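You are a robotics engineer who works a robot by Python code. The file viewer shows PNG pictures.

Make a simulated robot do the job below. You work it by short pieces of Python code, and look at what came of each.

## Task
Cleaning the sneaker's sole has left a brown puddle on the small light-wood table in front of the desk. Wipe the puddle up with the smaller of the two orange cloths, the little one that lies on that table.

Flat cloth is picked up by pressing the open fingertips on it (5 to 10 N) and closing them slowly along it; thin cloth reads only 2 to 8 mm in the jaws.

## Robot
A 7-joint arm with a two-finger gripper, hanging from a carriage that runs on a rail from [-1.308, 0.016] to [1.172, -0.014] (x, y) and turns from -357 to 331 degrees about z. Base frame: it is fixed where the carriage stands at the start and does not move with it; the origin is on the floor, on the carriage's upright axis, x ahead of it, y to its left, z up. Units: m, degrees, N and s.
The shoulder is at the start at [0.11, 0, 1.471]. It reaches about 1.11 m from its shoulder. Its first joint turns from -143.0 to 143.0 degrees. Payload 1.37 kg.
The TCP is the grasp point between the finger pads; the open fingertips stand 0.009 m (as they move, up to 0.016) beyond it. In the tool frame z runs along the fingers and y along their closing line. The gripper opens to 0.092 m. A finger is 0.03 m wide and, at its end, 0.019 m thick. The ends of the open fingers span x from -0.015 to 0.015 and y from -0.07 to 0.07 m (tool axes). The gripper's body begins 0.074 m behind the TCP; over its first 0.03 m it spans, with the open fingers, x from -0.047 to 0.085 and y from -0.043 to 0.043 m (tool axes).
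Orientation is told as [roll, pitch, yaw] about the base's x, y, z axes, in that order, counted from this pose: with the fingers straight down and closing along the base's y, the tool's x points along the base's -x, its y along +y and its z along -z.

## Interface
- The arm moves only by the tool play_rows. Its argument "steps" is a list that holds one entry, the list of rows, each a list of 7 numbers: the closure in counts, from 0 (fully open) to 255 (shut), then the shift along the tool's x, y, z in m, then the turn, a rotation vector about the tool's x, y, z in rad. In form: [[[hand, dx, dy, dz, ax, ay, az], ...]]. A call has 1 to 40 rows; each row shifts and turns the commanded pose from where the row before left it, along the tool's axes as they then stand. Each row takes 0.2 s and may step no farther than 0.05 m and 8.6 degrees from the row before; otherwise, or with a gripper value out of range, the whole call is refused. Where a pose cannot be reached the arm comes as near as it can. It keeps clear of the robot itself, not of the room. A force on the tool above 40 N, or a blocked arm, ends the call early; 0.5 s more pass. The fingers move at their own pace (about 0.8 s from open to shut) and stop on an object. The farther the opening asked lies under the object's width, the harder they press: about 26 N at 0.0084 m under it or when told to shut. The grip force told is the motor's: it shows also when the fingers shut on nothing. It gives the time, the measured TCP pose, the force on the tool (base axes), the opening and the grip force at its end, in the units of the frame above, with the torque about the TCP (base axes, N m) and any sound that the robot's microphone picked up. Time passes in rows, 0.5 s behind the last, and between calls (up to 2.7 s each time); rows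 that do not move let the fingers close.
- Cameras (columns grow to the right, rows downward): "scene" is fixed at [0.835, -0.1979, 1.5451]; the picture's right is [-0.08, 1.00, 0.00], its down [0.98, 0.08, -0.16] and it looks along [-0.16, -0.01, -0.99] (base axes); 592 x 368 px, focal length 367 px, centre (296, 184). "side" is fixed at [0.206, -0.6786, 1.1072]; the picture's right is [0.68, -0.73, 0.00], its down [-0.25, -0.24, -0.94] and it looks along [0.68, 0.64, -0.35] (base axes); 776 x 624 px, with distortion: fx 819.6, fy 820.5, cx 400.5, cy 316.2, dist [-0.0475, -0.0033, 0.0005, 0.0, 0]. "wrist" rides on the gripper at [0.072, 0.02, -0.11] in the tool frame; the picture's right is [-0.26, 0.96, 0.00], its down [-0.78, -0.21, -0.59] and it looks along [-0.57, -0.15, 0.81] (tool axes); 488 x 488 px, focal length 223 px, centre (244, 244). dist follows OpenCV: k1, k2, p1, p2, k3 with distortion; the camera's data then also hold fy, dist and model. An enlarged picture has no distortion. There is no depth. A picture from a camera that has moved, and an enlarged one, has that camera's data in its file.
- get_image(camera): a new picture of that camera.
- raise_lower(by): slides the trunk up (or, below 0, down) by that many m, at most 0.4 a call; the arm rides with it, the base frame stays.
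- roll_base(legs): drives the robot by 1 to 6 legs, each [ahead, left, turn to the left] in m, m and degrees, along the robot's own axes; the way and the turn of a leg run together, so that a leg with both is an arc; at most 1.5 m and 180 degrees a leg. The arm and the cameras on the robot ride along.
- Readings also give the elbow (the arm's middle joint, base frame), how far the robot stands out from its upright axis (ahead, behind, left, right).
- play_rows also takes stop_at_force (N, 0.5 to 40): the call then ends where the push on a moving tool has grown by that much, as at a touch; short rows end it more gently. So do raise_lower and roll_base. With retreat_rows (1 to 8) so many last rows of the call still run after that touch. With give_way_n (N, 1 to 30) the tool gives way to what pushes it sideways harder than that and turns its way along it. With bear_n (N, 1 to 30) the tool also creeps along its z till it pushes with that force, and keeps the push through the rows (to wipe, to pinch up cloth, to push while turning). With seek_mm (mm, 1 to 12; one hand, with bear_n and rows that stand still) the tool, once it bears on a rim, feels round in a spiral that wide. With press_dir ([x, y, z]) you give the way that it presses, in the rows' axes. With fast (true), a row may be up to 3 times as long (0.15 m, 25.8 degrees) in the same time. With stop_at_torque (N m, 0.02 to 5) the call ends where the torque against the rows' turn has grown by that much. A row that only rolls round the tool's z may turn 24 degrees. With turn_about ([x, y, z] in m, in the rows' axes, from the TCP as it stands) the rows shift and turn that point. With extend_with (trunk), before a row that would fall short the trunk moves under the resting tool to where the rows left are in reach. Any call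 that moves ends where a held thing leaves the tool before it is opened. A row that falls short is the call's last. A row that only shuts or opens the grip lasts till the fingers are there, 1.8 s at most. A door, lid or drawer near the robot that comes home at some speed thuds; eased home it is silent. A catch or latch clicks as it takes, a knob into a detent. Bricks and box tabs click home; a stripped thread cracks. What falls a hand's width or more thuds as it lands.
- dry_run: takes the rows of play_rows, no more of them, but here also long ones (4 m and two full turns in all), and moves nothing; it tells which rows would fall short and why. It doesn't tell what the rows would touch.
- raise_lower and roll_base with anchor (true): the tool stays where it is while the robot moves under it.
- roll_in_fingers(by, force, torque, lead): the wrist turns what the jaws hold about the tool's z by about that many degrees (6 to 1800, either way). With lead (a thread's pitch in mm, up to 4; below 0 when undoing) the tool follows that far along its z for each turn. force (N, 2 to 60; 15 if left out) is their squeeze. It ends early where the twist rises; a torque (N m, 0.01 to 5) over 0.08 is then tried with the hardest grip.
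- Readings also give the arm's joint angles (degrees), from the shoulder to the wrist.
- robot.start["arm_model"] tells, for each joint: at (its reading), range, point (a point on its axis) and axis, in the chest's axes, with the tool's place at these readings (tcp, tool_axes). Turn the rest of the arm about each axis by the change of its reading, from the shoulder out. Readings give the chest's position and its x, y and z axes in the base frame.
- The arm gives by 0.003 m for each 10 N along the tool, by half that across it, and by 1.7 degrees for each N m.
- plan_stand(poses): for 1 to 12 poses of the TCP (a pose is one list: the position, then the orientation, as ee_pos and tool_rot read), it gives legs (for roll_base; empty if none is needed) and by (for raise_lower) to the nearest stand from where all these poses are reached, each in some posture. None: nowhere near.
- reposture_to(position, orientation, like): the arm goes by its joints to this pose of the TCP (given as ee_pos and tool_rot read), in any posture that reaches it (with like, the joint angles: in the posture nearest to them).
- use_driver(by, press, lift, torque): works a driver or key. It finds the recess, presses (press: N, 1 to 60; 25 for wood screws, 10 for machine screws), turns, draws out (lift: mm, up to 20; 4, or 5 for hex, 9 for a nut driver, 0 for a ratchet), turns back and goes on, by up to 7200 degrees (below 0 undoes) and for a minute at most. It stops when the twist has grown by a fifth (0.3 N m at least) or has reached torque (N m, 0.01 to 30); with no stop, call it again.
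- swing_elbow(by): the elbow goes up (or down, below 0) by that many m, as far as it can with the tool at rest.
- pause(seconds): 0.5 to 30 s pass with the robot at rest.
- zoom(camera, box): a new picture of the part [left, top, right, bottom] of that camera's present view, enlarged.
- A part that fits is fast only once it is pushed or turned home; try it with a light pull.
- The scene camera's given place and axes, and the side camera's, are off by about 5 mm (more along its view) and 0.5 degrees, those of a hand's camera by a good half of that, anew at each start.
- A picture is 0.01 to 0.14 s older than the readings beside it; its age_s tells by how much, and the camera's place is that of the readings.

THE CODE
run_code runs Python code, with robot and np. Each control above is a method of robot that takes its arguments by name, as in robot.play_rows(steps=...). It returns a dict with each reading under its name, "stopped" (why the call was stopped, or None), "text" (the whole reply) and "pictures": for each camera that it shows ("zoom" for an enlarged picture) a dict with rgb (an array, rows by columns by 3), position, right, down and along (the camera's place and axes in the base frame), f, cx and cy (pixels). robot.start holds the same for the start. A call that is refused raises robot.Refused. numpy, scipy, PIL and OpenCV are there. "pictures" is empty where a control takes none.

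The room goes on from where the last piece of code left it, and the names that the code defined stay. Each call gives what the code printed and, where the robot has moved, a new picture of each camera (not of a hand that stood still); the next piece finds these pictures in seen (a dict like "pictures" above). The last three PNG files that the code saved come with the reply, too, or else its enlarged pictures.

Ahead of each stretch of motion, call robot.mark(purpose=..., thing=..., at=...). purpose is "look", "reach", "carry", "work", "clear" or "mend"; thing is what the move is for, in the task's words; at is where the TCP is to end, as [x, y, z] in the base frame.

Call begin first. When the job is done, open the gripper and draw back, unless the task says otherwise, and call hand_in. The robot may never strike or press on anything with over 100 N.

Request:
begin()

```text
The code runs in /workdir/runs/start0.
time_s: 0.0
ee_pos: [0.4637, -0.3428, 0.9212]
tool_rot: [-0.1, -0.1, 0.0]
contact_force: [-0.5, -0.1, 0.3]
wrist_torque: [-0.03, -0.04, -0.02]
finger_gap: 0.0921
grasp_force: 0.1
joint angles: [23.9, 8.2, 34.5, 25.3, 74.3, -39.3, -12.0]
elbow: [0.2455, -0.2955, 1.1367]
trunk travel left (down, up): [-0.303, 0.278]
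robot x, y, heading: [0.0004, -0.0034, 0.0]
stands out: [0.525, 0.14, 0.102, 0.414]
chest position: [-0.0002, -0.0001, 1.3861]
chest axes: [[1.0, 0.0, 0.0], [0.0, 1.0, 0.0], [0.0, 0.0, 1.0]]
at 0 s; pictures: scene, wrist, side
```

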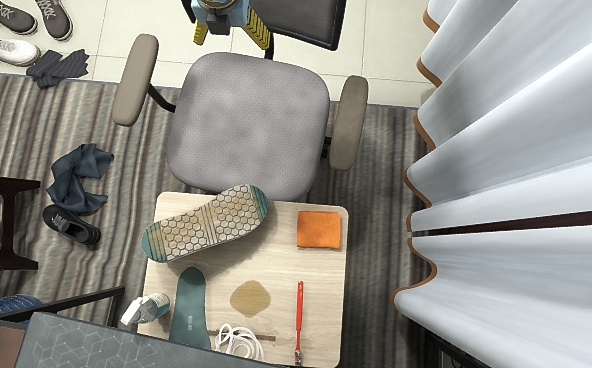

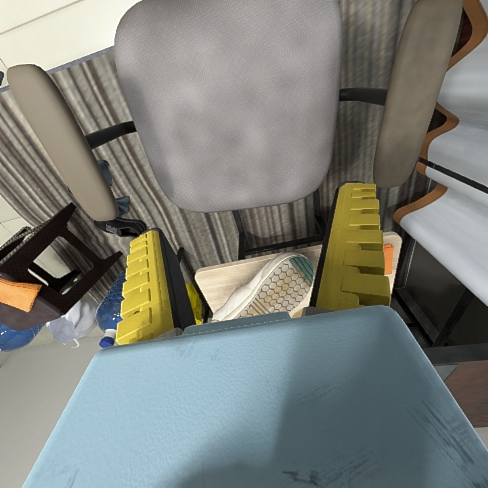

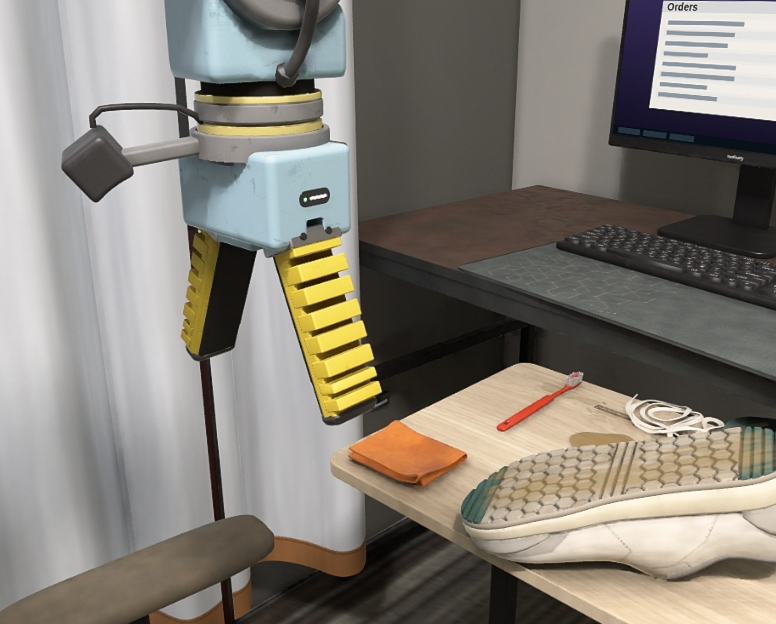

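```python
from PIL import Image
s=robot.start
print(s.keys())
for k,p in s['pictures'].items():
    print(k,{a:(b if a!='rgb' else b.shape) for a,b in p.items()})
print(s['arm_model'])
z1=robot.zoom(camera='scene',box=[120,170,380,368])
z2=robot.zoom(camera='side',box=[320,340,776,624])
for z in (z1,z2):
    print({a:(b if a!='rgb' else b.shape) for a,b in z['pictures']['zoom'].items()})
```

```text
dict_keys(['stopped', 'text', 'time_s', 'ee_pos', 'tool_rot', 'contact_force', 'wrist_torque', 'finger_gap', 'grasp_force', 'joint angles', 'elbow', 'trunk travel left (down, up)', 'robot x, y, heading', 'stands out', 'chest position', 'chest axes', 'pictures', 'arm_model'])
scene {'position': array([ 0.835 , -0.1979,  1.5451]), 'right': array([-0.0798,  0.9968,  0.    ]), 'down': array([ 0.9832,  0.0787, -0.1647]), 'along': array([-0.1642, -0.0131, -0.9863]), 'f': 367.3, 'cx': 296.0, 'cy': 184.0, 'age_s': 0.077, 'rgb': (368, 592, 3)}
wrist {'position': array([ 0.3909, -0.3224,  1.0304]), 'right': array([2.642e-01, 9.644e-01, 3.000e-04]), 'down': array([ 0.7793, -0.2136,  0.5892]), 'along': array([ 0.5683, -0.1554, -0.808 ]), 'f': 223.2, 'cx': 244.0, 'cy': 244.0, 'age_s': 0.015, 'rgb': (488, 488, 3)}
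side {'position': array([ 0.206 , -0.6786,  1.1072]), 'right': array([ 0.6843, -0.7292,  0.    ]), 'down': array([-0.2548, -0.2391, -0.937 ]), 'along': array([ 0.6833,  0.6411, -0.3494]), 'f': 819.6, 'cx': 400.5, 'cy': 316.2, 'fy': 820.5, 'dist': array([-0.0475, -0.0033,  0.0005,  0.    ,  0.    ]), 'model': 'radial', 'age_s': 0.055, 'rgb': (624, 776, 3)}
{'at': [23.94, 8.17, 34.5, 25.3, 74.26, -39.34, -12.05], 'range': [[-141.0, 141.0], [-24.0, 37.0], [-36.0, 36.0], [-17.0, 37.0], [-164.0, 164.0], [-39.0, 39.0], [-172.0, 172.0]], 'point': [[0.11, 0.0, 0.085], [0.1364, -0.0117, -0.1329], [0.1679, -0.0679, -0.2461], [0.2448, -0.2959, -0.2465], [0.3037, -0.3084, -0.2145], [0.4639, -0.3427, -0.2519], [0.464, -0.3428, -0.3119]], 'axis': [[0.0, 0.0, -1.0], [-1.2171, -2.742, 0.0], [-1.6633, 0.7383, -0.8297], [-1.9976, -0.6816, 3.3978], [0.863, -0.1845, 0.4703], [-0.6277, -2.9336, 0.0007], [0.0005, -0.0003, -1.0]], 'slides': [False, False, False, False, False, False, False], 'tcp': [0.464, -0.3428, -0.4648], 'tool_axes': [[-1.0, 0.0005, -0.0005], [0.0005, 1.0, -0.0003], [0.0005, -0.0003, -1.0]]}
{'position': array([ 0.835 , -0.1979,  1.5451]), 'right': array([-0.0798,  0.9968,  0.    ]), 'down': array([ 0.9832,  0.0787, -0.1647]), 'along': array([-0.1642, -0.0131, -0.9863]), 'f': 682.7, 'cx': 381.5, 'cy': 26.0, 'age_s': 0.077, 'rgb': (368, 592, 3)}
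{'position': array([ 0.206 , -0.6786,  1.1072]), 'right': array([ 0.6843, -0.7292,  0.    ]), 'down': array([-0.2548, -0.2391, -0.937 ]), 'along': array([ 0.6833,  0.6411, -0.3494]), 'f': 1373.2, 'cx': 135.7, 'cy': 68.6, 'age_s': 0.055, 'rgb': (628, 776, 3)}
at 0 s; pictures: 002_zoom.png, 003_zoom.png
```

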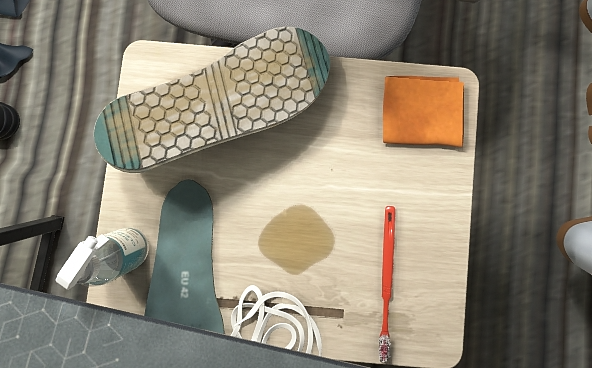

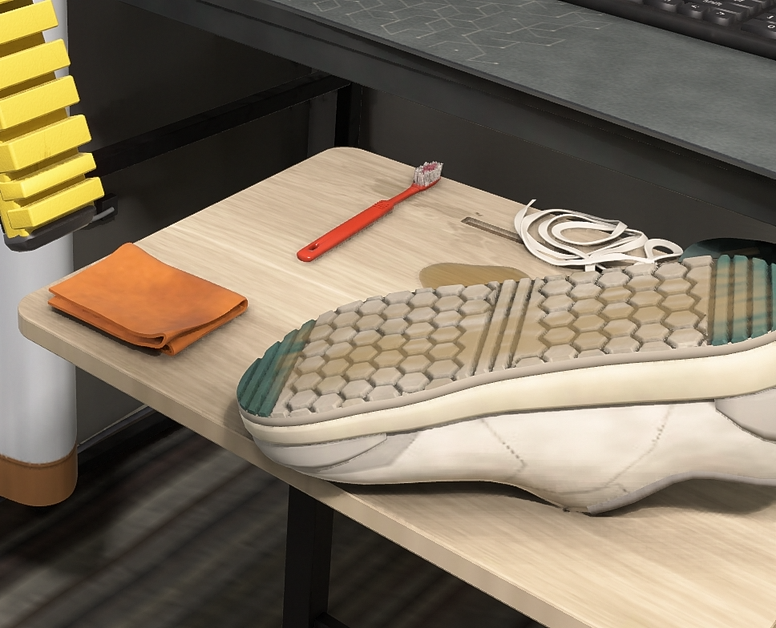

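```python
Z1=z1['pictures']['zoom'];Z2=z2['pictures']['zoom']
def ray(c,u,v):
    d=np.array(c['along'])+np.array(c['right'])*(u-c['cx'])/c['f']+np.array(c['down'])*(v-c['cy'])/c.get('fy',c['f'])
    return np.array(c['position']),d/np.linalg.norm(d)
def tri(*a):
    A=np.zeros((3,3));b=np.zeros(3)
    R=[ray(*x) for x in a]
    for o,d in R:
        M=np.eye(3)-np.outer(d,d);A+=M;b+=M@o
    p=np.linalg.solve(A,b)
    return p.round(4),[round(np.linalg.norm(np.cross(p-o,d)),4) for o,d in R]
def onz(c,u,v,z):
    o,d=ray(c,u,v);return (o+d*(z-o[2])/d[2]).round(4)
def proj(c,p):
    q=np.array(p)-c['position'];w=q@c['along']
    return np.array([c['cx']+c['f']*(q@c['right'])/w,c['cy']+c.get('fy',c['f'])*(q@c['down'])/w])
print('tb end',tri((Z1,390,207),(Z2,299,257)))
print('cloth far+y',tri((Z1,462,146),(Z2,131,243)))
print('cloth far-y',tri((Z1,384,143),(Z2,247,298)))
print('cloth near-y',tri((Z1,386,77),(Z2,168,340)))
print('cloth near+y',tri((Z1,463,81),(Z2,50,289)))
print('slot end',tri((Z1,344,310),(Z2,461,220)))
z3=robot.zoom(camera='scene',box=[270,195,370,260])
z4=robot.zoom(camera='side',box=[335,400,485,510])
z5=robot.zoom(camera='scene',box=[190,260,320,368])
```

```text
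tb end (array([ 0.9158, -0.1767,  0.6442]), [np.float64(0.0044), np.float64(0.0044)])
cloth far+y (array([ 0.832 , -0.0916,  0.6565]), [np.float64(0.0036), np.float64(0.0036)])
cloth far-y (array([ 0.8365, -0.1918,  0.6504]), [np.float64(0.0032), np.float64(0.0032)])
cloth near-y (array([ 0.7523, -0.1965,  0.6584]), [np.float64(0.0025), np.float64(0.0025)])
cloth near+y (array([ 0.7489, -0.0959,  0.6559]), [np.float64(0.0029), np.float64(0.0029)])
slot end (array([ 1.0471, -0.2262,  0.6423]), [np.float64(0.0021), np.float64(0.0021)])
at 0 s; pictures: 004_zoom.png, 005_zoom.png, 006_zoom.png
```

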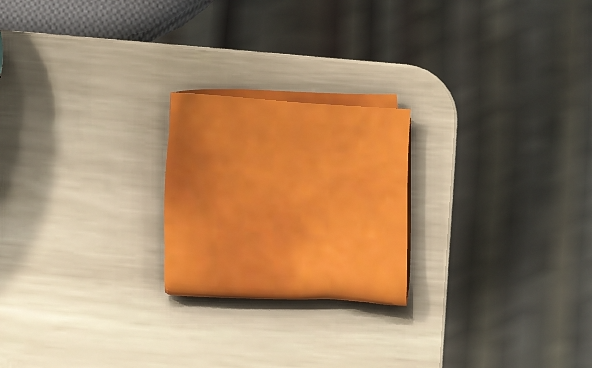

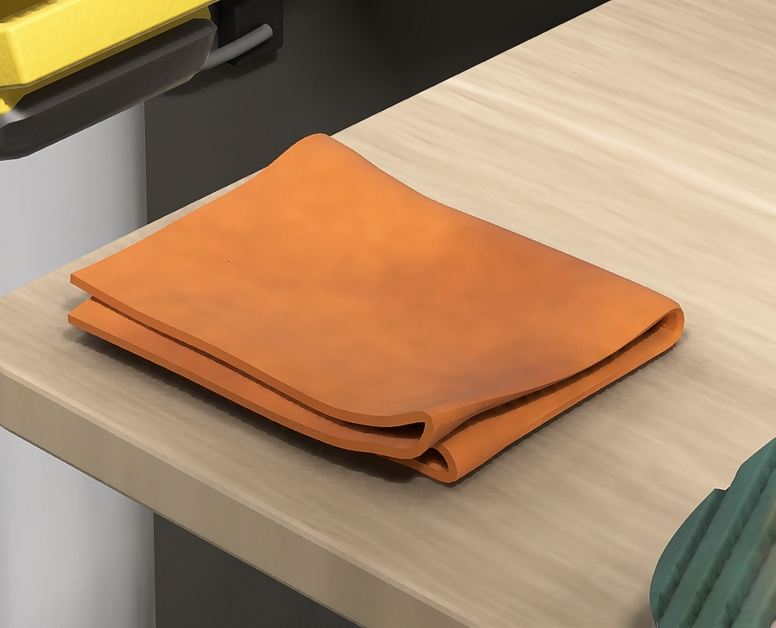

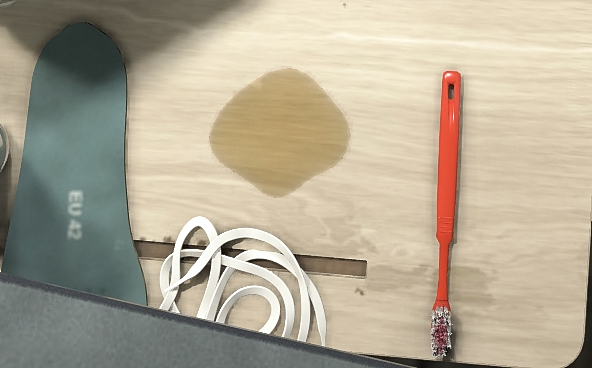

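```python
Z3=z3['pictures']['zoom'];Z4=z4['pictures']['zoom'];Z5=z5['pictures']['zoom']
S=s['pictures']['scene'];SD=s['pictures']['side']
zt=0.642
for n,uv in dict(top=(287,68),left=(210,138),right=(350,130),bottom=(275,197),lace1=(198,216),lace2=(250,228),lace3=(300,262),lace4=(325,320),insole1=(125,70),insole2=(127,200),insole3=(146,290),tb1=(443,72),tb2=(438,230),tb3=(432,350),slot=(366,262)).items():
    print(n,onz(Z5,*uv,zt))
for uv in [(171,93),(410,110),(406,305),(165,292)]: print('cloth',onz(Z3,*uv,0.654))
print(tri((Z3,410,110),(Z4,71,275)), tri((Z3,397,96),(Z4,69,316)), tri((Z3,171,93),(Z4,428,414)))
for uv in [(130,41),(478,70),(462,365)]: print('table',onz(Z1,*uv,zt))
print('shoe heel', tri((Z1,329,62),(Z2,262,358)))
for uv in [(329,62),(310,100),(240,135),(130,171),(95,140)]: print('shoe',onz(Z1,*uv,0.72))
# desk edge
for z in (0.76,0.8,0.84):
    print(z,[onz(Z1,*uv,z) for uv in [(0,284),(375,367)]],[onz(Z2,*uv,z) for uv in [(241,0),(776,172)]])
print(onz(SD,460,267,0.8),tri((S,34,312),(SD,460,267)))
z6=robot.zoom(camera='side',box=[340,130,776,480])
z7=robot.zoom(camera='scene',box=[0,200,300,368])
```

```text
top [ 0.9246 -0.2953  0.642 ]
left [ 0.9759 -0.3439  0.642 ]
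right [ 0.9628 -0.2474  0.642 ]
bottom [ 1.0113 -0.2949  0.642 ]
lace1 [ 1.028  -0.3465  0.642 ]
lace2 [ 1.033 -0.31   0.642]
lace3 [ 1.0523 -0.2736  0.642 ]
lace4 [ 1.0881 -0.253   0.642 ]
insole1 [ 0.9351 -0.4083  0.642 ]
insole2 [ 1.0214 -0.3964  0.642 ]
insole3 [ 1.0786 -0.3765  0.642 ]
tb1 [ 0.9186 -0.186   0.642 ]
tb2 [ 1.0239 -0.1812  0.642 ]
tb3 [ 1.1013 -0.1791  0.642 ]
slot [ 1.0486 -0.2286  0.642 ]
cloth [ 0.7536 -0.1997  0.654 ]
cloth [ 0.7527 -0.097   0.654 ]
cloth [ 0.835  -0.0938  0.654 ]
cloth [ 0.8377 -0.1956  0.654 ]
(array([ 0.7503, -0.0944,  0.6549]), [np.float64(0.0037), np.float64(0.0037)]) (array([ 0.7443, -0.0998,  0.6496]), [np.float64(0.0036), np.float64(0.0036)]) (array([ 0.7518, -0.1965,  0.6628]), [np.float64(0.0042), np.float64(0.0042)])
table [ 0.7317 -0.5433  0.642 ]
table [ 0.7334 -0.0775  0.642 ]
table [ 1.101  -0.0766  0.642 ]
shoe heel (array([ 0.7431, -0.2722,  0.683 ]), [np.float64(0.0002), np.float64(0.0002)])
shoe [ 0.7469 -0.2689  0.72  ]
shoe [ 0.7945 -0.2874  0.72  ]
shoe [ 0.8426 -0.3667  0.72  ]
shoe [ 0.8948 -0.4917  0.72  ]
shoe [ 0.8622 -0.5383  0.72  ]
0.76 [array([ 1.0237, -0.6025,  0.76  ]), array([ 1.0757, -0.1856,  0.76  ])] [array([1.0648, 0.0066, 0.76  ]), array([ 1.0189, -0.4446,  0.76  ])]
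0.8 [array([ 1.014 , -0.5819,  0.8   ]), array([ 1.0635, -0.1862,  0.8   ])] [array([ 0.9659, -0.0724,  0.8   ]), array([ 0.9252, -0.4715,  0.8   ])]
0.84 [array([ 1.0044, -0.5613,  0.84  ]), array([ 1.0512, -0.1869,  0.84  ])] [array([ 0.867 , -0.1513,  0.84  ]), array([ 0.8316, -0.4985,  0.84  ])]
[ 0.9899 -0.0474  0.8   ] (array([ 0.814 , -0.388 ,  1.0114]), [np.float64(0.1843), np.float64(0.1843)])
at 0 s; pictures: 007_zoom.png, 008_zoom.png
```

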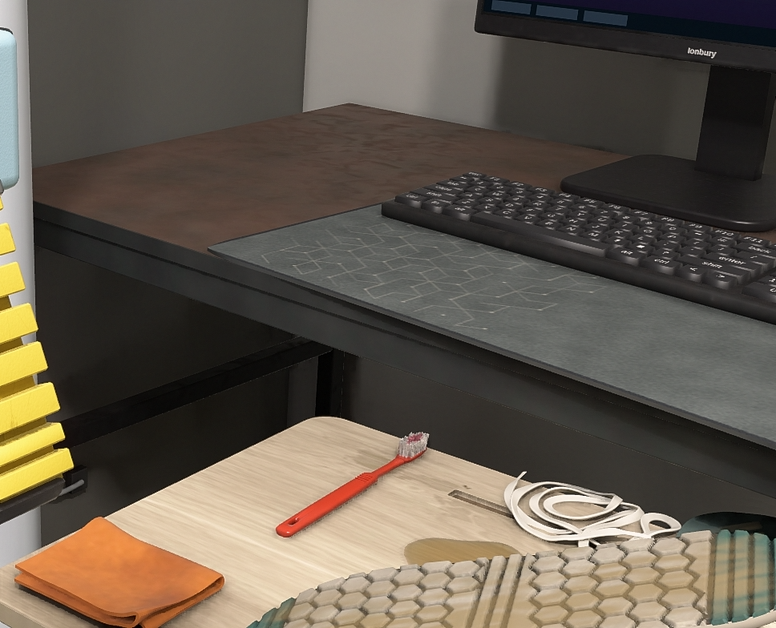

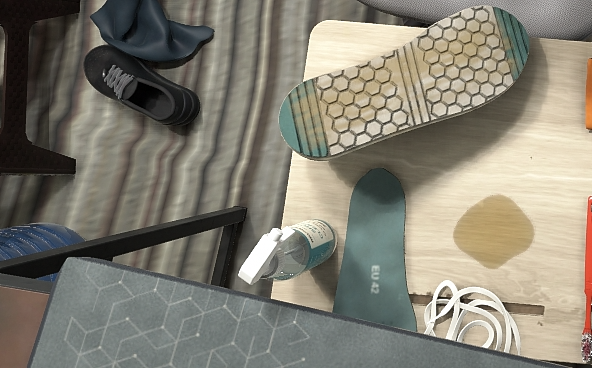

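```python
poses=[[0.795,-0.146,0.65,0,0,0],[0.795,-0.146,0.78,0,0,0],[0.92,-0.25,0.65,0,0,0],[1.0,-0.25,0.65,0,0,0],[1.0,-0.345,0.65,0,0,0],[0.92,-0.345,0.65,0,0,0],[0.96,-0.295,0.78,0,0,0]]
r=robot.plan_stand(poses=poses);print(r['text'])
from scipy.spatial.transform import Rotation as Rot
am=s['arm_model']
def fk(q):
    T=np.eye(4);pts=[]
    for i in range(7):
        p=np.array(am['point'][i]);a=np.array(am['axis'][i])
        pts.append((T@np.r_[p,1])[:3])
        R=Rot.from_rotvec(a*np.radians(q[i]-am['at'][i])).as_matrix()
        M=np.eye(4);M[:3,:3]=R;M[:3,3]=p-R@p
        T=T@M
    return (T@np.r_[am['tcp'],1])[:3],T[:3,:3]@np.array(am['tool_axes']).T,np.array(pts)
print(fk(am['at']))
print(fk([0]*7))
# curtain
print(tri((S,394,297),(SD,365,545)))
```

```text
legs: [[0.3866, -0.0046, 0.0]]
by: -0.1
(array([ 0.464 , -0.3428, -0.4648]), array([[-1.e+00,  5.e-04,  5.e-04],
       [ 5.e-04,  1.e+00, -3.e-04],
       [-5.e-04, -3.e-04, -1.e+00]]), array([[ 0.11  ,  0.    ,  0.085 ],
       [ 0.1364, -0.0117, -0.1329],
       [ 0.1679, -0.0679, -0.2461],
       [ 0.2448, -0.2959, -0.2465],
       [ 0.3037, -0.3084, -0.2145],
       [ 0.4639, -0.3427, -0.2519],
       [ 0.464 , -0.3428, -0.3119]]))
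(array([ 0.17688974, -0.03860157, -0.85515612]), array([[-1.00000024e+00, -7.29512759e-05,  1.20287113e-04],
       [-7.27961694e-05,  1.00000017e+00,  4.28081865e-05],
       [-1.20140239e-04,  4.25494117e-05, -1.00000016e+00]]), array([[ 1.10000000e-01,  0.00000000e+00,  8.50000000e-02],
       [ 1.38876455e-01,  1.91261862e-05, -1.32900000e-01],
       [ 1.38861434e-01, -3.85683473e-02, -2.57302318e-01],
       [ 2.86813989e-01, -3.86692488e-02, -4.47059534e-01],
       [ 2.86890543e-01, -3.85674363e-02, -5.15246364e-01],
       [ 1.76854996e-01, -3.85909799e-02, -6.42256080e-01],
       [ 1.76947827e-01, -3.86539420e-02, -7.02256142e-01]]))
(array([0.9792, 0.1326, 0.2941]), [np.float64(0.0048), np.float64(0.0048)])
at 0 s; pictures: scene, wrist, side
```

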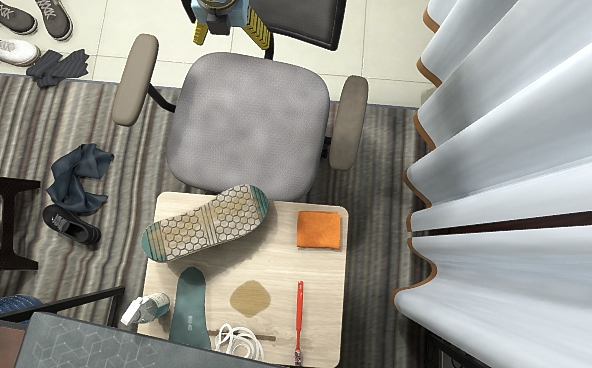

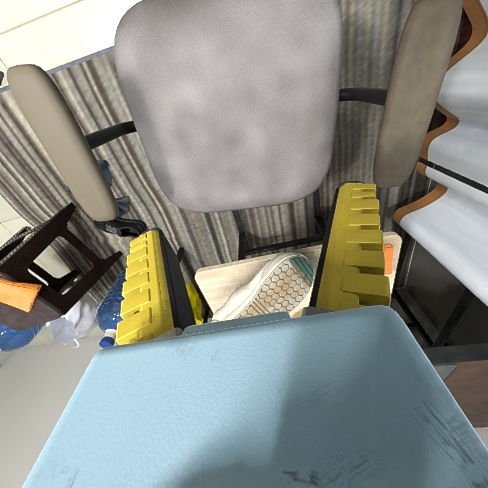

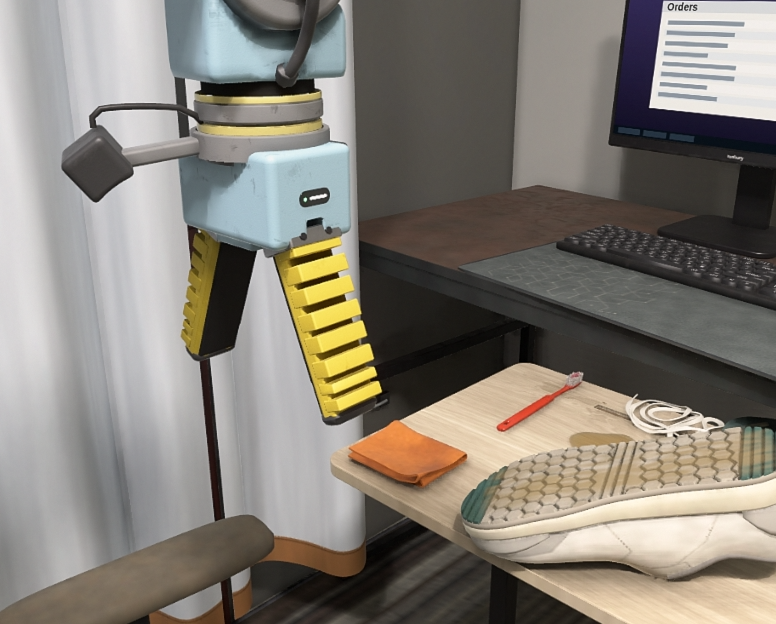

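```python
R0=np.diag([-1.,1.,-1.])
def Rof(rpy): return Rot.from_euler('xyz',rpy,degrees=True).as_matrix()@R0
last=s
def show(r):
    global last
    last=r
    print({k:r.get(k) for k in ['stopped','time_s','ee_pos','tool_rot','contact_force','wrist_torque','finger_gap','grasp_force','joint angles']})
def path_rows(P,hands,rpy=None,start=None):
    st=start or last
    p=np.array(st['ee_pos'],float);R=Rof(st['tool_rot']);n=len(P)
    rv=Rot.from_matrix(R.T@Rof(rpy)).as_rotvec()/n if rpy is not None else np.zeros(3)
    rows=[]
    for i,q in enumerate(P):
        d=R.T@(np.array(q)-p);p=np.array(q)
        h=hands if np.isscalar(hands) else hands[i]
        rows.append([float(h),*map(float,d),*map(float,rv)])
        R=R@Rot.from_rotvec(rv).as_matrix()
    return rows
def ease(n): 
    t=np.arange(1,n+1)/n;return 0.5-0.5*np.cos(np.pi*t)
def bez(C,n):
    out=[]
    for t in ease(n):
        c=np.array(C,float)
        while len(c)>1:c=c[:-1]*(1-t)+c[1:]*t
        out.append(c[0])
    return out
robot.mark(purpose='reach',thing='the little orange cloth',at=[0.794,-0.146,0.71])
show(robot.roll_base(legs=[[0.3866,-0.0046,0]]))
if last['stopped'] is None:
    show(robot.raise_lower(by=-0.1))
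    p=np.array(last['ee_pos'])
    P=bez([p,[0.794,-0.146,0.81],[0.794,-0.146,0.71]],12)
    rows=path_rows(P,np.linspace(10,100,12).round(),rpy=[0,0,0])
    d=robot.dry_run(steps=[rows]);print(d['text'])
```

```text
{'stopped': None, 'time_s': 2.6, 'ee_pos': [0.8427, -0.3474, 0.9217], 'tool_rot': [-0.1, -0.1, 0.0], 'contact_force': [0.1, -0.4, -0.5], 'wrist_torque': [0.03, -0.01, -0.03], 'finger_gap': 0.0917, 'grasp_force': 0.1, 'joint angles': [23.9, 8.2, 34.5, 25.3, 74.3, -39.3, -12.0]}
{'stopped': None, 'time_s': 4.5, 'ee_pos': [0.8421, -0.3472, 0.8211], 'tool_rot': [-0.1, -0.1, 0.0], 'contact_force': [-0.7, 0.1, -0.7], 'wrist_torque': [-0.01, 0.01, -0.02], 'finger_gap': 0.0917, 'grasp_force': 0.1, 'joint angles': [23.7, 8.1, 34.7, 25.2, 74.6, -39.2, -12.1]}
every row is in reach
at 4 s; pictures: scene, wrist, side
```

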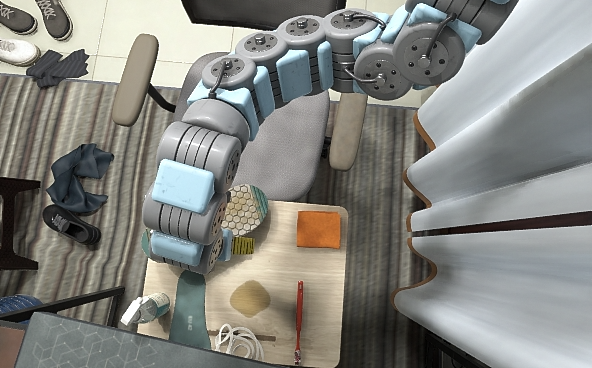

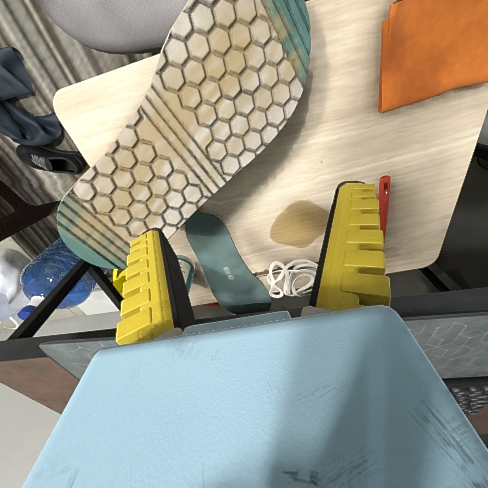

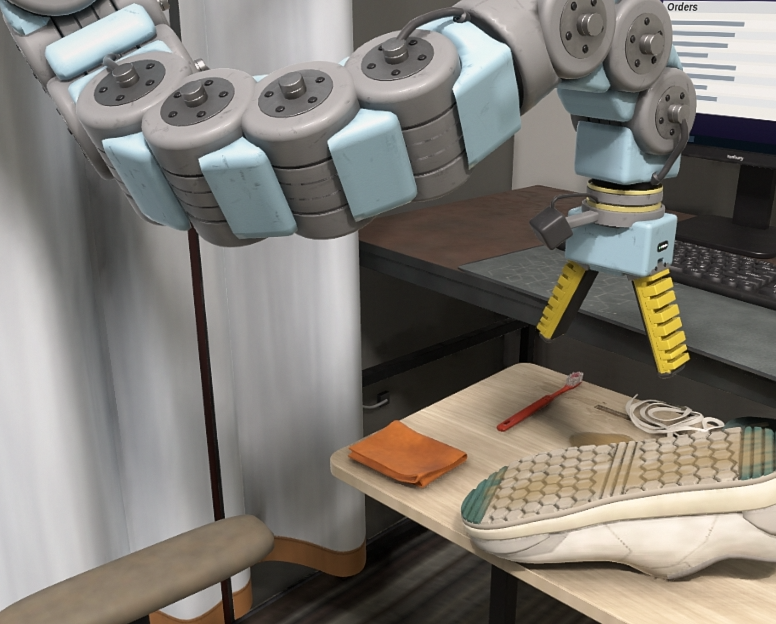

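```python
W1=seen['wrist']
print('cloth far -y',tri((W1,382,110),(Z3,165,292),(Z4,683,312)), onz(W1,382,110,0.65))
print('tb',tri((W1,385,177),(Z5,451,71),(Z2,299,257)),onz(W1,385,177,0.645))
zw=robot.zoom(camera='wrist',box=[230,160,400,330]);W1z=zw['pictures']['zoom']
show(robot.play_rows(steps=[rows]))
```

```text
cloth far -y (array([ 0.8342, -0.1923,  0.6503]), [np.float64(0.0029), np.float64(0.0048), np.float64(0.0019)]) [ 0.8321 -0.1901  0.65  ]
tb (array([ 0.9145, -0.1771,  0.6448]), [np.float64(0.0005), np.float64(0.0044), np.float64(0.004)]) [ 0.9139 -0.1772  0.645 ]
{'stopped': None, 'time_s': 7.2, 'ee_pos': [0.793, -0.1451, 0.7097], 'tool_rot': [0.3, -0.1, 0.2], 'contact_force': [-0.7, 0.2, -0.1], 'wrist_torque': [-0.02, 0.02, 0.02], 'finger_gap': 0.0568, 'grasp_force': 1.7, 'joint angles': [23.3, -0.2, 31.6, 33.6, 69.8, -36.0, 17.9]}
at 7 s; pictures: scene, wrist, side, 015_zoom.png
```

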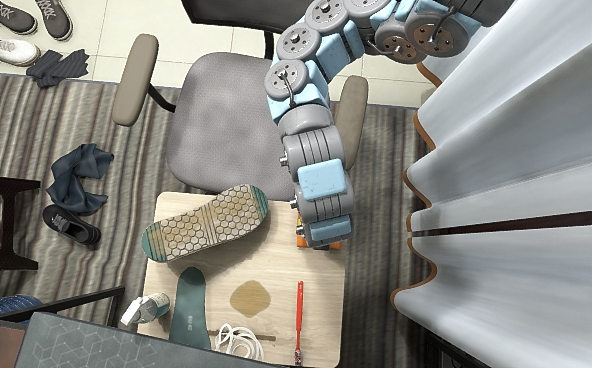

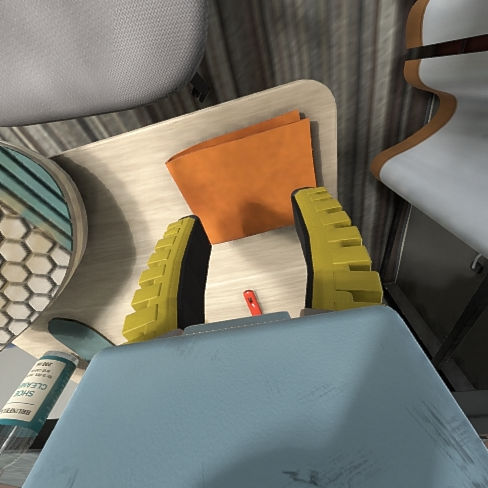

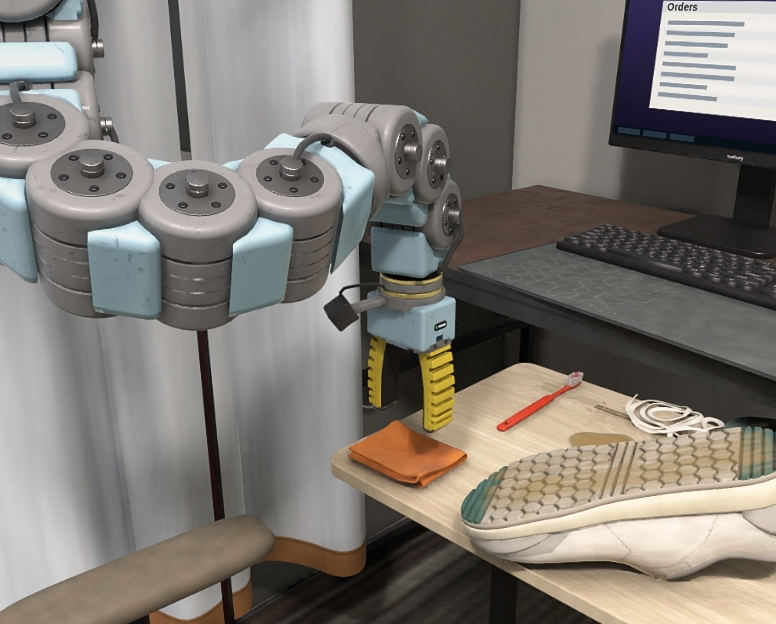

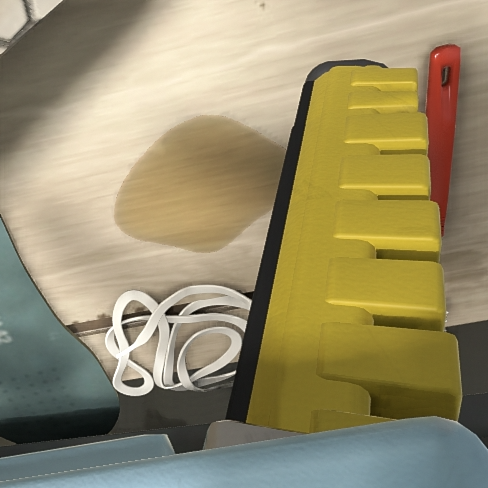

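```python
W2=seen['wrist']
print(tri((W2,212,245),(W1,382,110)), tri((W2,249,291),(W1,385,177)))
for uv,z in [((166,163),0.66),((309,119),0.654),((299,111),0.648),((212,245),0.65)]: print(onz(W2,*uv,z))
for uv in [(200,115),(114,212),(220,251),(130,290),(215,285)]: print(onz(W1z,*uv,0.641))
```

```text
(array([ 0.8337, -0.1883,  0.6478]), [np.float64(0.0012), np.float64(0.0012)]) (array([ 0.9182, -0.1727,  0.6368]), [np.float64(0.0002), np.float64(0.0002)])
[ 0.7514 -0.1902  0.66  ]
[ 0.7513 -0.0899  0.654 ]
[ 0.746  -0.0945  0.648 ]
[ 0.8335 -0.1872  0.65  ]
[ 0.9195 -0.2876  0.641 ]
[ 0.9644 -0.3394  0.641 ]
[ 1.0062 -0.2867  0.641 ]
[ 1.0214 -0.3412  0.641 ]
[ 1.0307 -0.2921  0.641 ]
at 7 s; pictures: none, as the robot has not moved
```

```python
robot.mark(purpose='reach',thing='the little orange cloth',at=[0.792,-0.140,0.66])
p=np.array(last['ee_pos'])
rows=path_rows(bez([p,[0.792,-0.140,0.69],[0.792,-0.140,0.672]],4),100,rpy=[0,0,0])
show(robot.play_rows(steps=[rows],stop_at_force=6))
show(robot.play_rows(steps=[[[100,0,0,0,0,0,0]]*8],bear_n=7))
robot.zoom(camera='side',box=[335,370,495,510])
```

```text
{'stopped': None, 'time_s': 9.2, 'ee_pos': [0.7947, -0.1419, 0.6718], 'tool_rot': [-0.2, 0.1, 0.0], 'contact_force': [0.4, -0.4, -0.6], 'wrist_torque': [0.0, 0.02, 0.0], 'finger_gap': 0.0568, 'grasp_force': 2.2, 'joint angles': [16.8, -1.6, 30.6, 31.8, 63.6, -34.4, 16.3]}
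{'stopped': None, 'time_s': 11.0, 'ee_pos': [0.7954, -0.1417, 0.6612], 'tool_rot': [0.1, 0.1, 0.0], 'contact_force': [-0.8, 1.3, 7.4], 'wrist_torque': [0.16, 0.01, 0.02], 'finger_gap': 0.0568, 'grasp_force': 2.1, 'joint angles': [15.1, -1.9, 30.5, 31.2, 62.7, -33.7, 15.6]}
at 11 s; pictures: scene, wrist, side, 020_zoom.png
```

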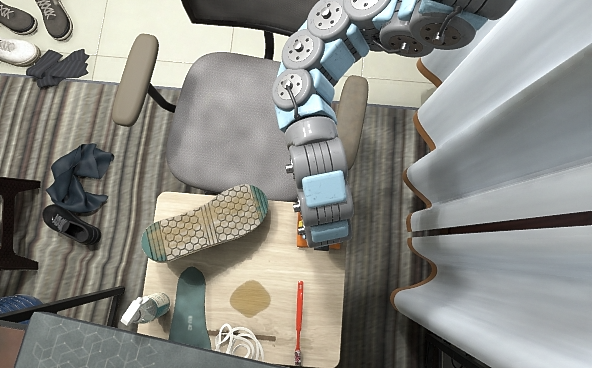

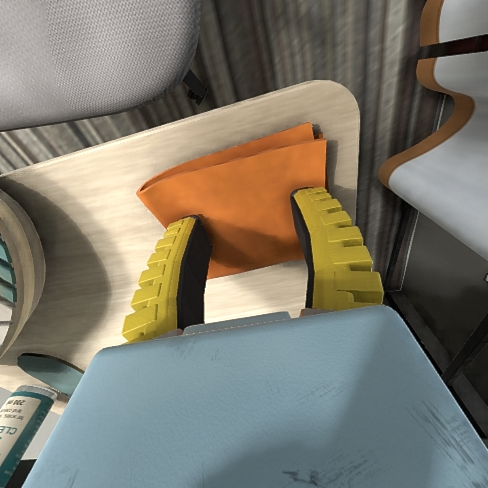

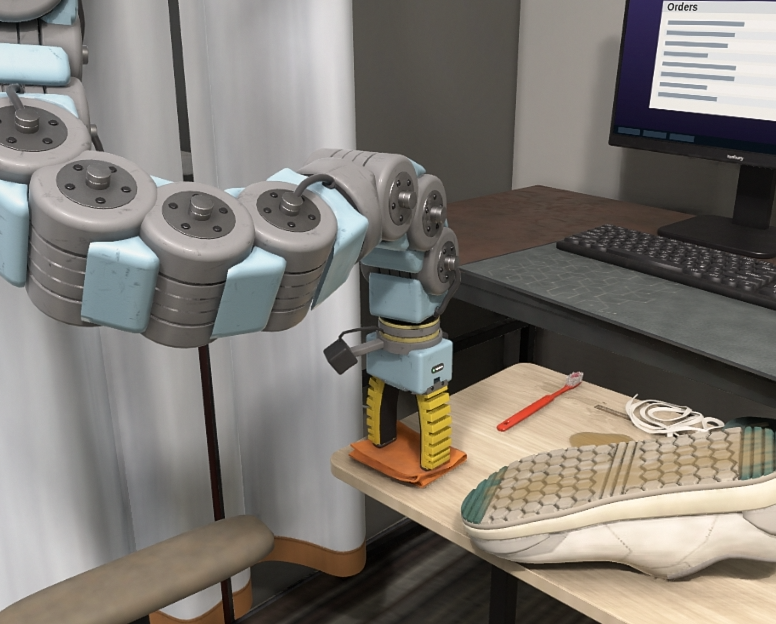

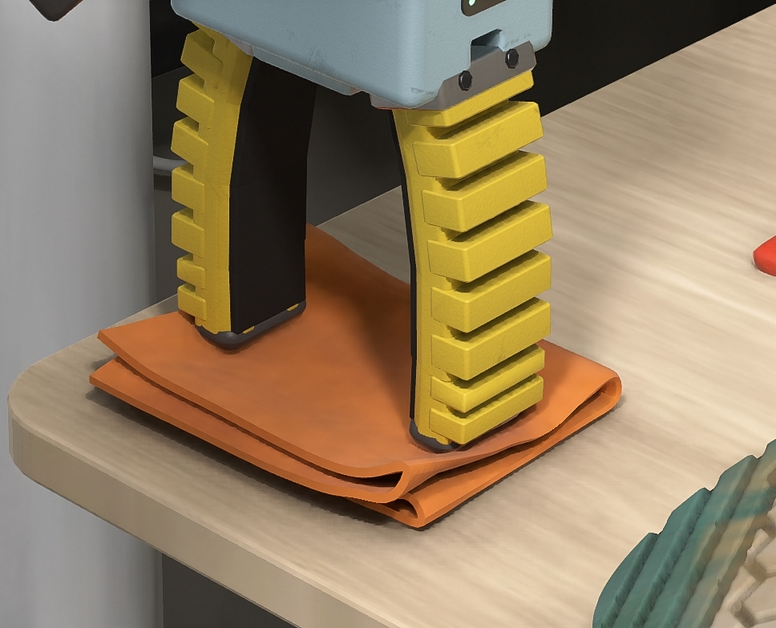

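```python
robot.mark(purpose='reach',thing='the little orange cloth',at=[0.795,-0.142,0.661])
rows=[[float(h),0,0,0,0,0,0] for h in np.linspace(110,255,15).round()]+[[255,0,0,0,0,0,0]]*2
show(robot.play_rows(steps=[rows],bear_n=7))
robot.zoom(camera='side',box=[335,370,495,510])
```

```text
{'stopped': None, 'time_s': 21.3, 'ee_pos': [0.7957, -0.1406, 0.6599], 'tool_rot': [0.2, 0.0, 0.0], 'contact_force': [-0.1, 1.5, 7.4], 'wrist_torque': [0.09, -0.02, -0.03], 'finger_gap': 0.0067, 'grasp_force': 10.5, 'joint angles': [15.0, -2.0, 30.4, 31.1, 62.4, -33.6, 15.5]}
at 21 s; pictures: scene, wrist, side, 023_zoom.png
```

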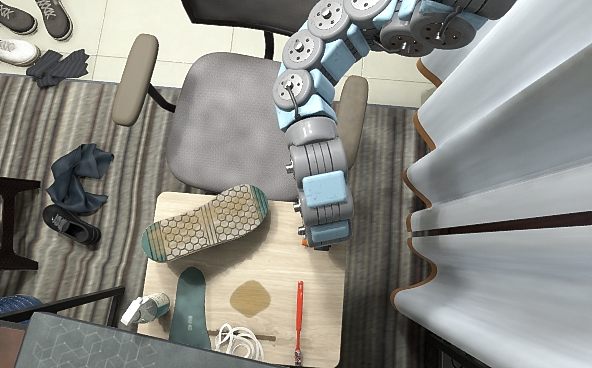

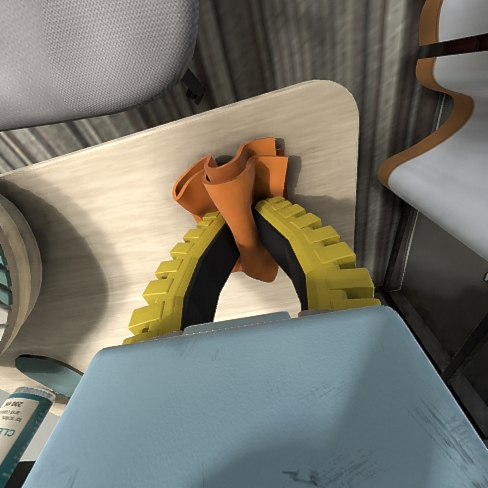

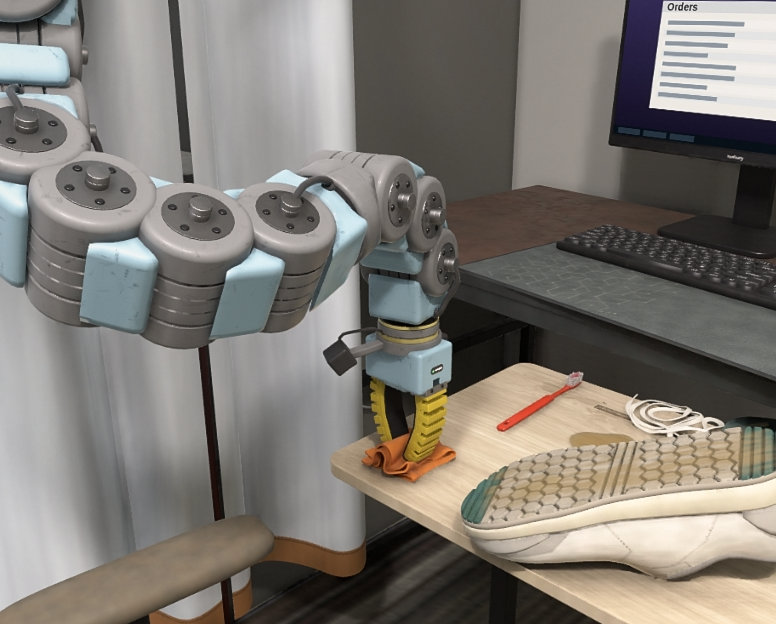

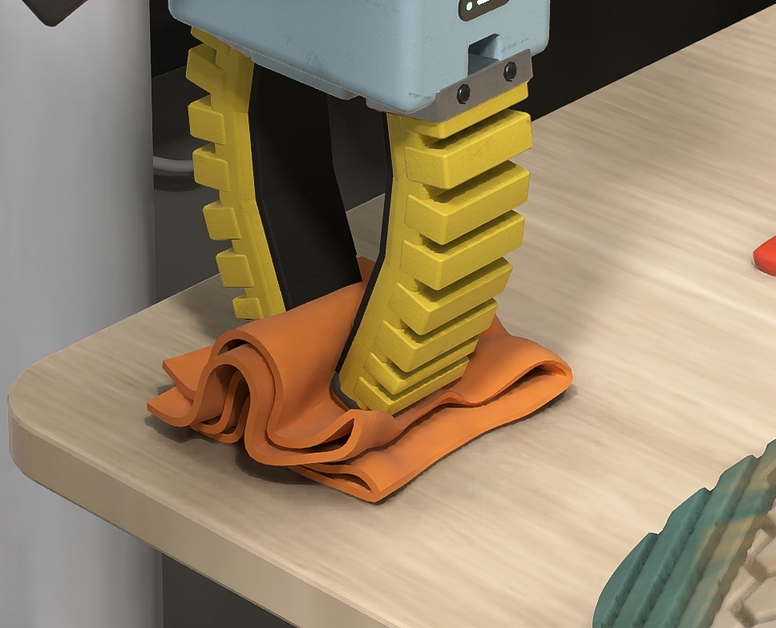

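```python
print('shoe groove far end',tri((Z1,229,136),(Z2,514,281),(W1,214,189)))
print('shoe toe far',tri((Z1,141,167),(Z2,712,257)))
robot.mark(purpose='carry',thing='the little orange cloth',at=[0.88,-0.20,0.72])
p=np.array(last['ee_pos'])
rows=path_rows(bez([p,[p[0],p[1],0.73],[0.83,-0.165,0.725],[0.88,-0.20,0.72]],10),255,rpy=[0,0,0])
show(robot.play_rows(steps=[rows]))
robot.zoom(camera='side',box=[400,290,640,490])
```

```text
shoe groove far end (array([ 0.8415, -0.375 ,  0.7312]), [np.float64(0.0038), np.float64(0.0039), np.float64(0.0019)])
shoe toe far (array([ 0.885 , -0.4622,  0.7619]), [np.float64(0.003), np.float64(0.003)])
{'stopped': None, 'time_s': 23.7, 'ee_pos': [0.8772, -0.2006, 0.7196], 'tool_rot': [-0.4, 0.2, 0.0], 'contact_force': [0.7, -0.3, -0.3], 'wrist_torque': [0.02, 0.01, 0.02], 'finger_gap': 0.0067, 'grasp_force': 9.2, 'joint angles': [10.2, 3.3, 30.8, 27.3, 65.7, -36.2, 7.4]}
at 24 s; pictures: scene, wrist, side, 026_zoom.png
```

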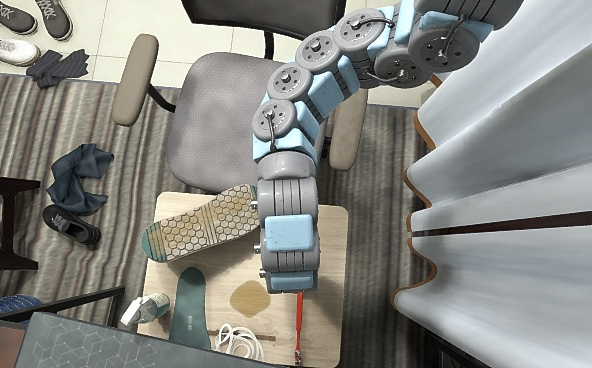

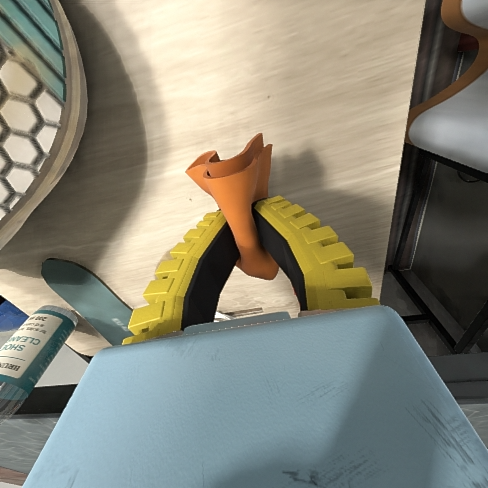

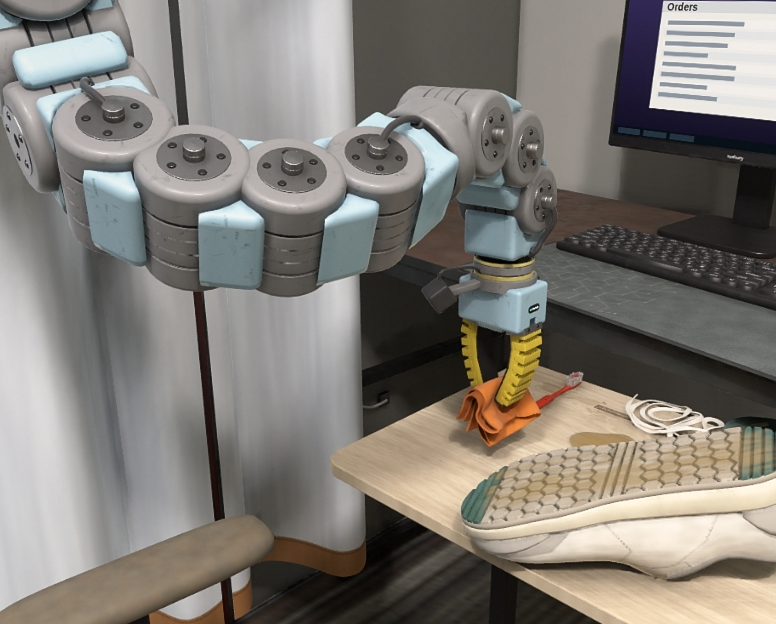

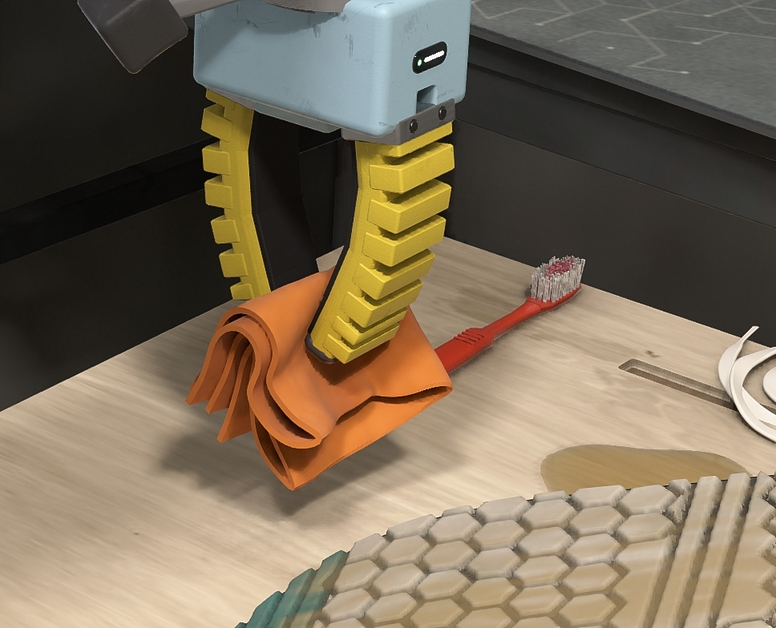

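```python
robot.mark(purpose='carry',thing='the little orange cloth',at=[0.968,-0.24,0.662])
p=np.array(last['ee_pos'])
P=bez([p,[0.95,-0.232,0.725],[0.968,-0.236,0.71],[0.968,-0.240,0.670]],11)
rows=path_rows(P,255,rpy=[0,0,0])
chk=path_rows(P+[[0.975,-0.24,0.658],[0.975,-0.345,0.658],[0.94,-0.345,0.658],[0.94,-0.235,0.658]],255,rpy=[0,0,0])
d=robot.dry_run(steps=[chk]);print(d['text'])
if 'every row' in d['text']:
    show(robot.play_rows(steps=[rows]))
    robot.mark(purpose='work',thing='the brown puddle',at=[0.968,-0.24,0.66])
    show(robot.play_rows(steps=[[[255,0,0,0,0,0,0]]*6],bear_n=5))
    robot.zoom(camera='side',box=[460,320,700,500])
```

```text
every row is in reach
{'stopped': None, 'time_s': 26.3, 'ee_pos': [0.9688, -0.238, 0.6673], 'tool_rot': [0.0, -0.2, -0.1], 'contact_force': [-0.6, -0.5, 1.0], 'wrist_torque': [0.02, -0.01, 0.0], 'finger_gap': 0.0067, 'grasp_force': 9.6, 'joint angles': [-8.5, 7.6, 27.6, 16.3, 49.8, -32.5, -11.8]}
{'stopped': None, 'time_s': 28.0, 'ee_pos': [0.9708, -0.2388, 0.6657], 'tool_rot': [-0.1, -0.2, -0.1], 'contact_force': [-0.5, -0.3, 3.0], 'wrist_torque': [0.01, 0.04, -0.02], 'finger_gap': 0.0073, 'grasp_force': 10.0, 'joint angles': [-8.9, 7.6, 27.4, 16.0, 49.3, -32.2, -12.1]}
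at 28 s; pictures: scene, wrist, side, 031_zoom.png
```

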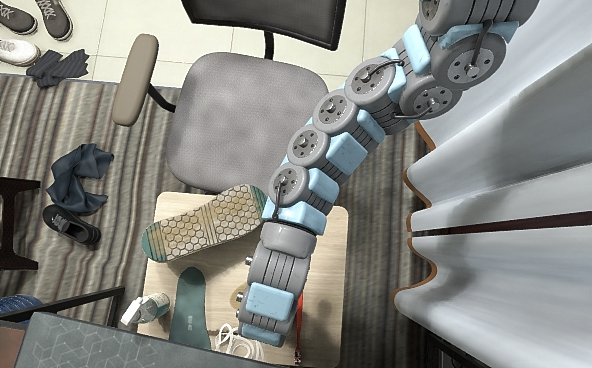

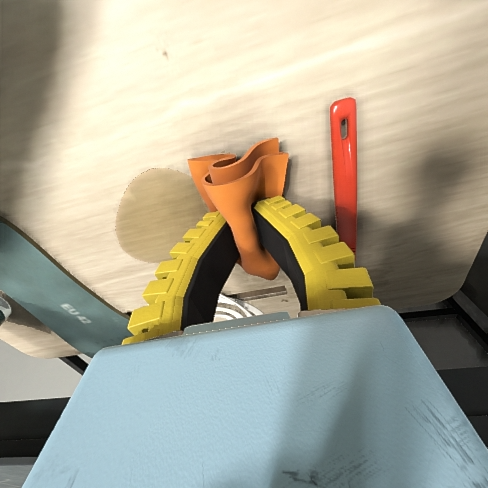

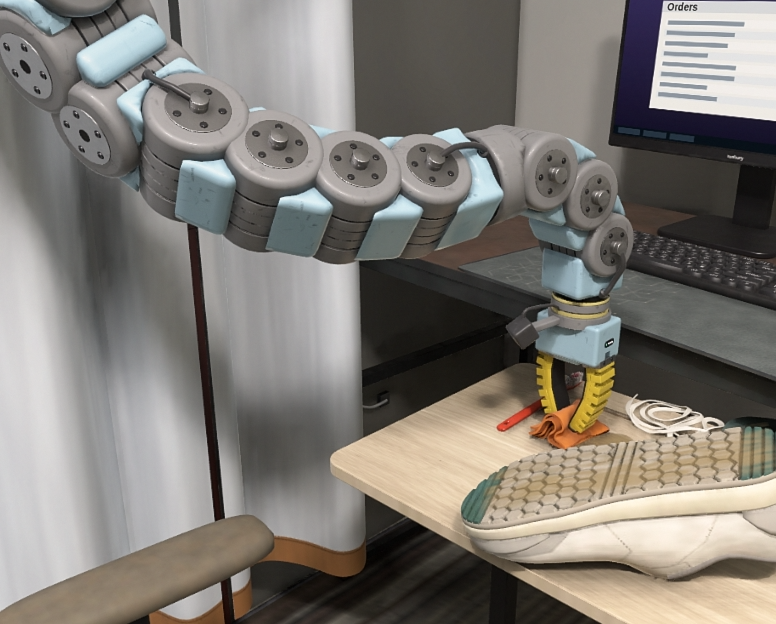

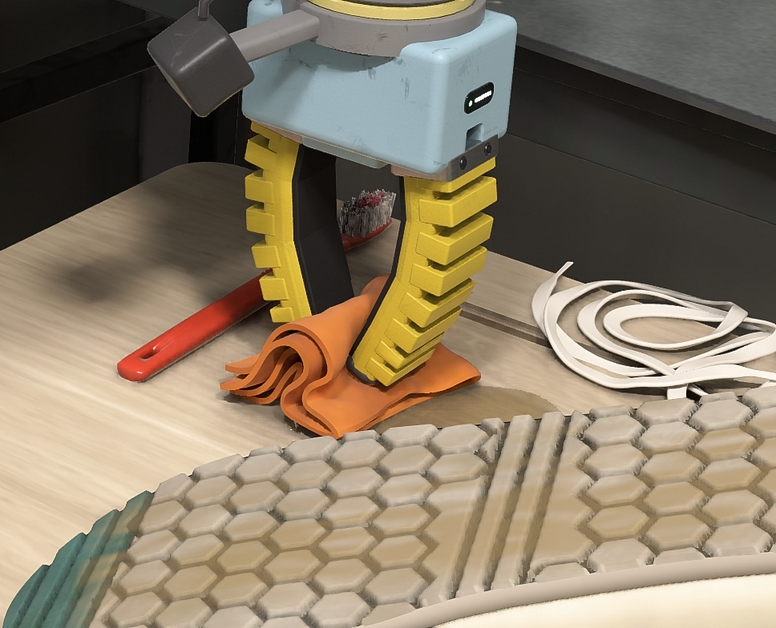

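```python
robot.mark(purpose='work',thing='the brown puddle',at=[0.971,-0.342,0.663])
p=np.array(last['ee_pos'])
P=[p+(np.array([0.971,-0.342,p[2]])-p)*t for t in np.arange(1,19)/18]
show(robot.play_rows(steps=[path_rows(P,255)],bear_n=5))
robot.zoom(camera='side',box=[520,320,760,500])
robot.zoom(camera='wrist',box=[120,80,400,330])
robot.zoom(camera='scene',box=[190,260,320,368])
```

```text
{'stopped': None, 'time_s': 32.1, 'ee_pos': [0.9707, -0.3426, 0.6617], 'tool_rot': [0.1, 0.0, 0.1], 'contact_force': [-0.4, 1.7, 4.4], 'wrist_torque': [0.07, 0.02, 0.01], 'finger_gap': 0.0073, 'grasp_force': 10.5, 'joint angles': [-6.0, 13.5, 26.3, 8.1, 37.2, -29.2, -36.1]}
at 32 s; pictures: scene, wrist, side, 034_zoom.png, 035_zoom.png, 036_zoom.png
```

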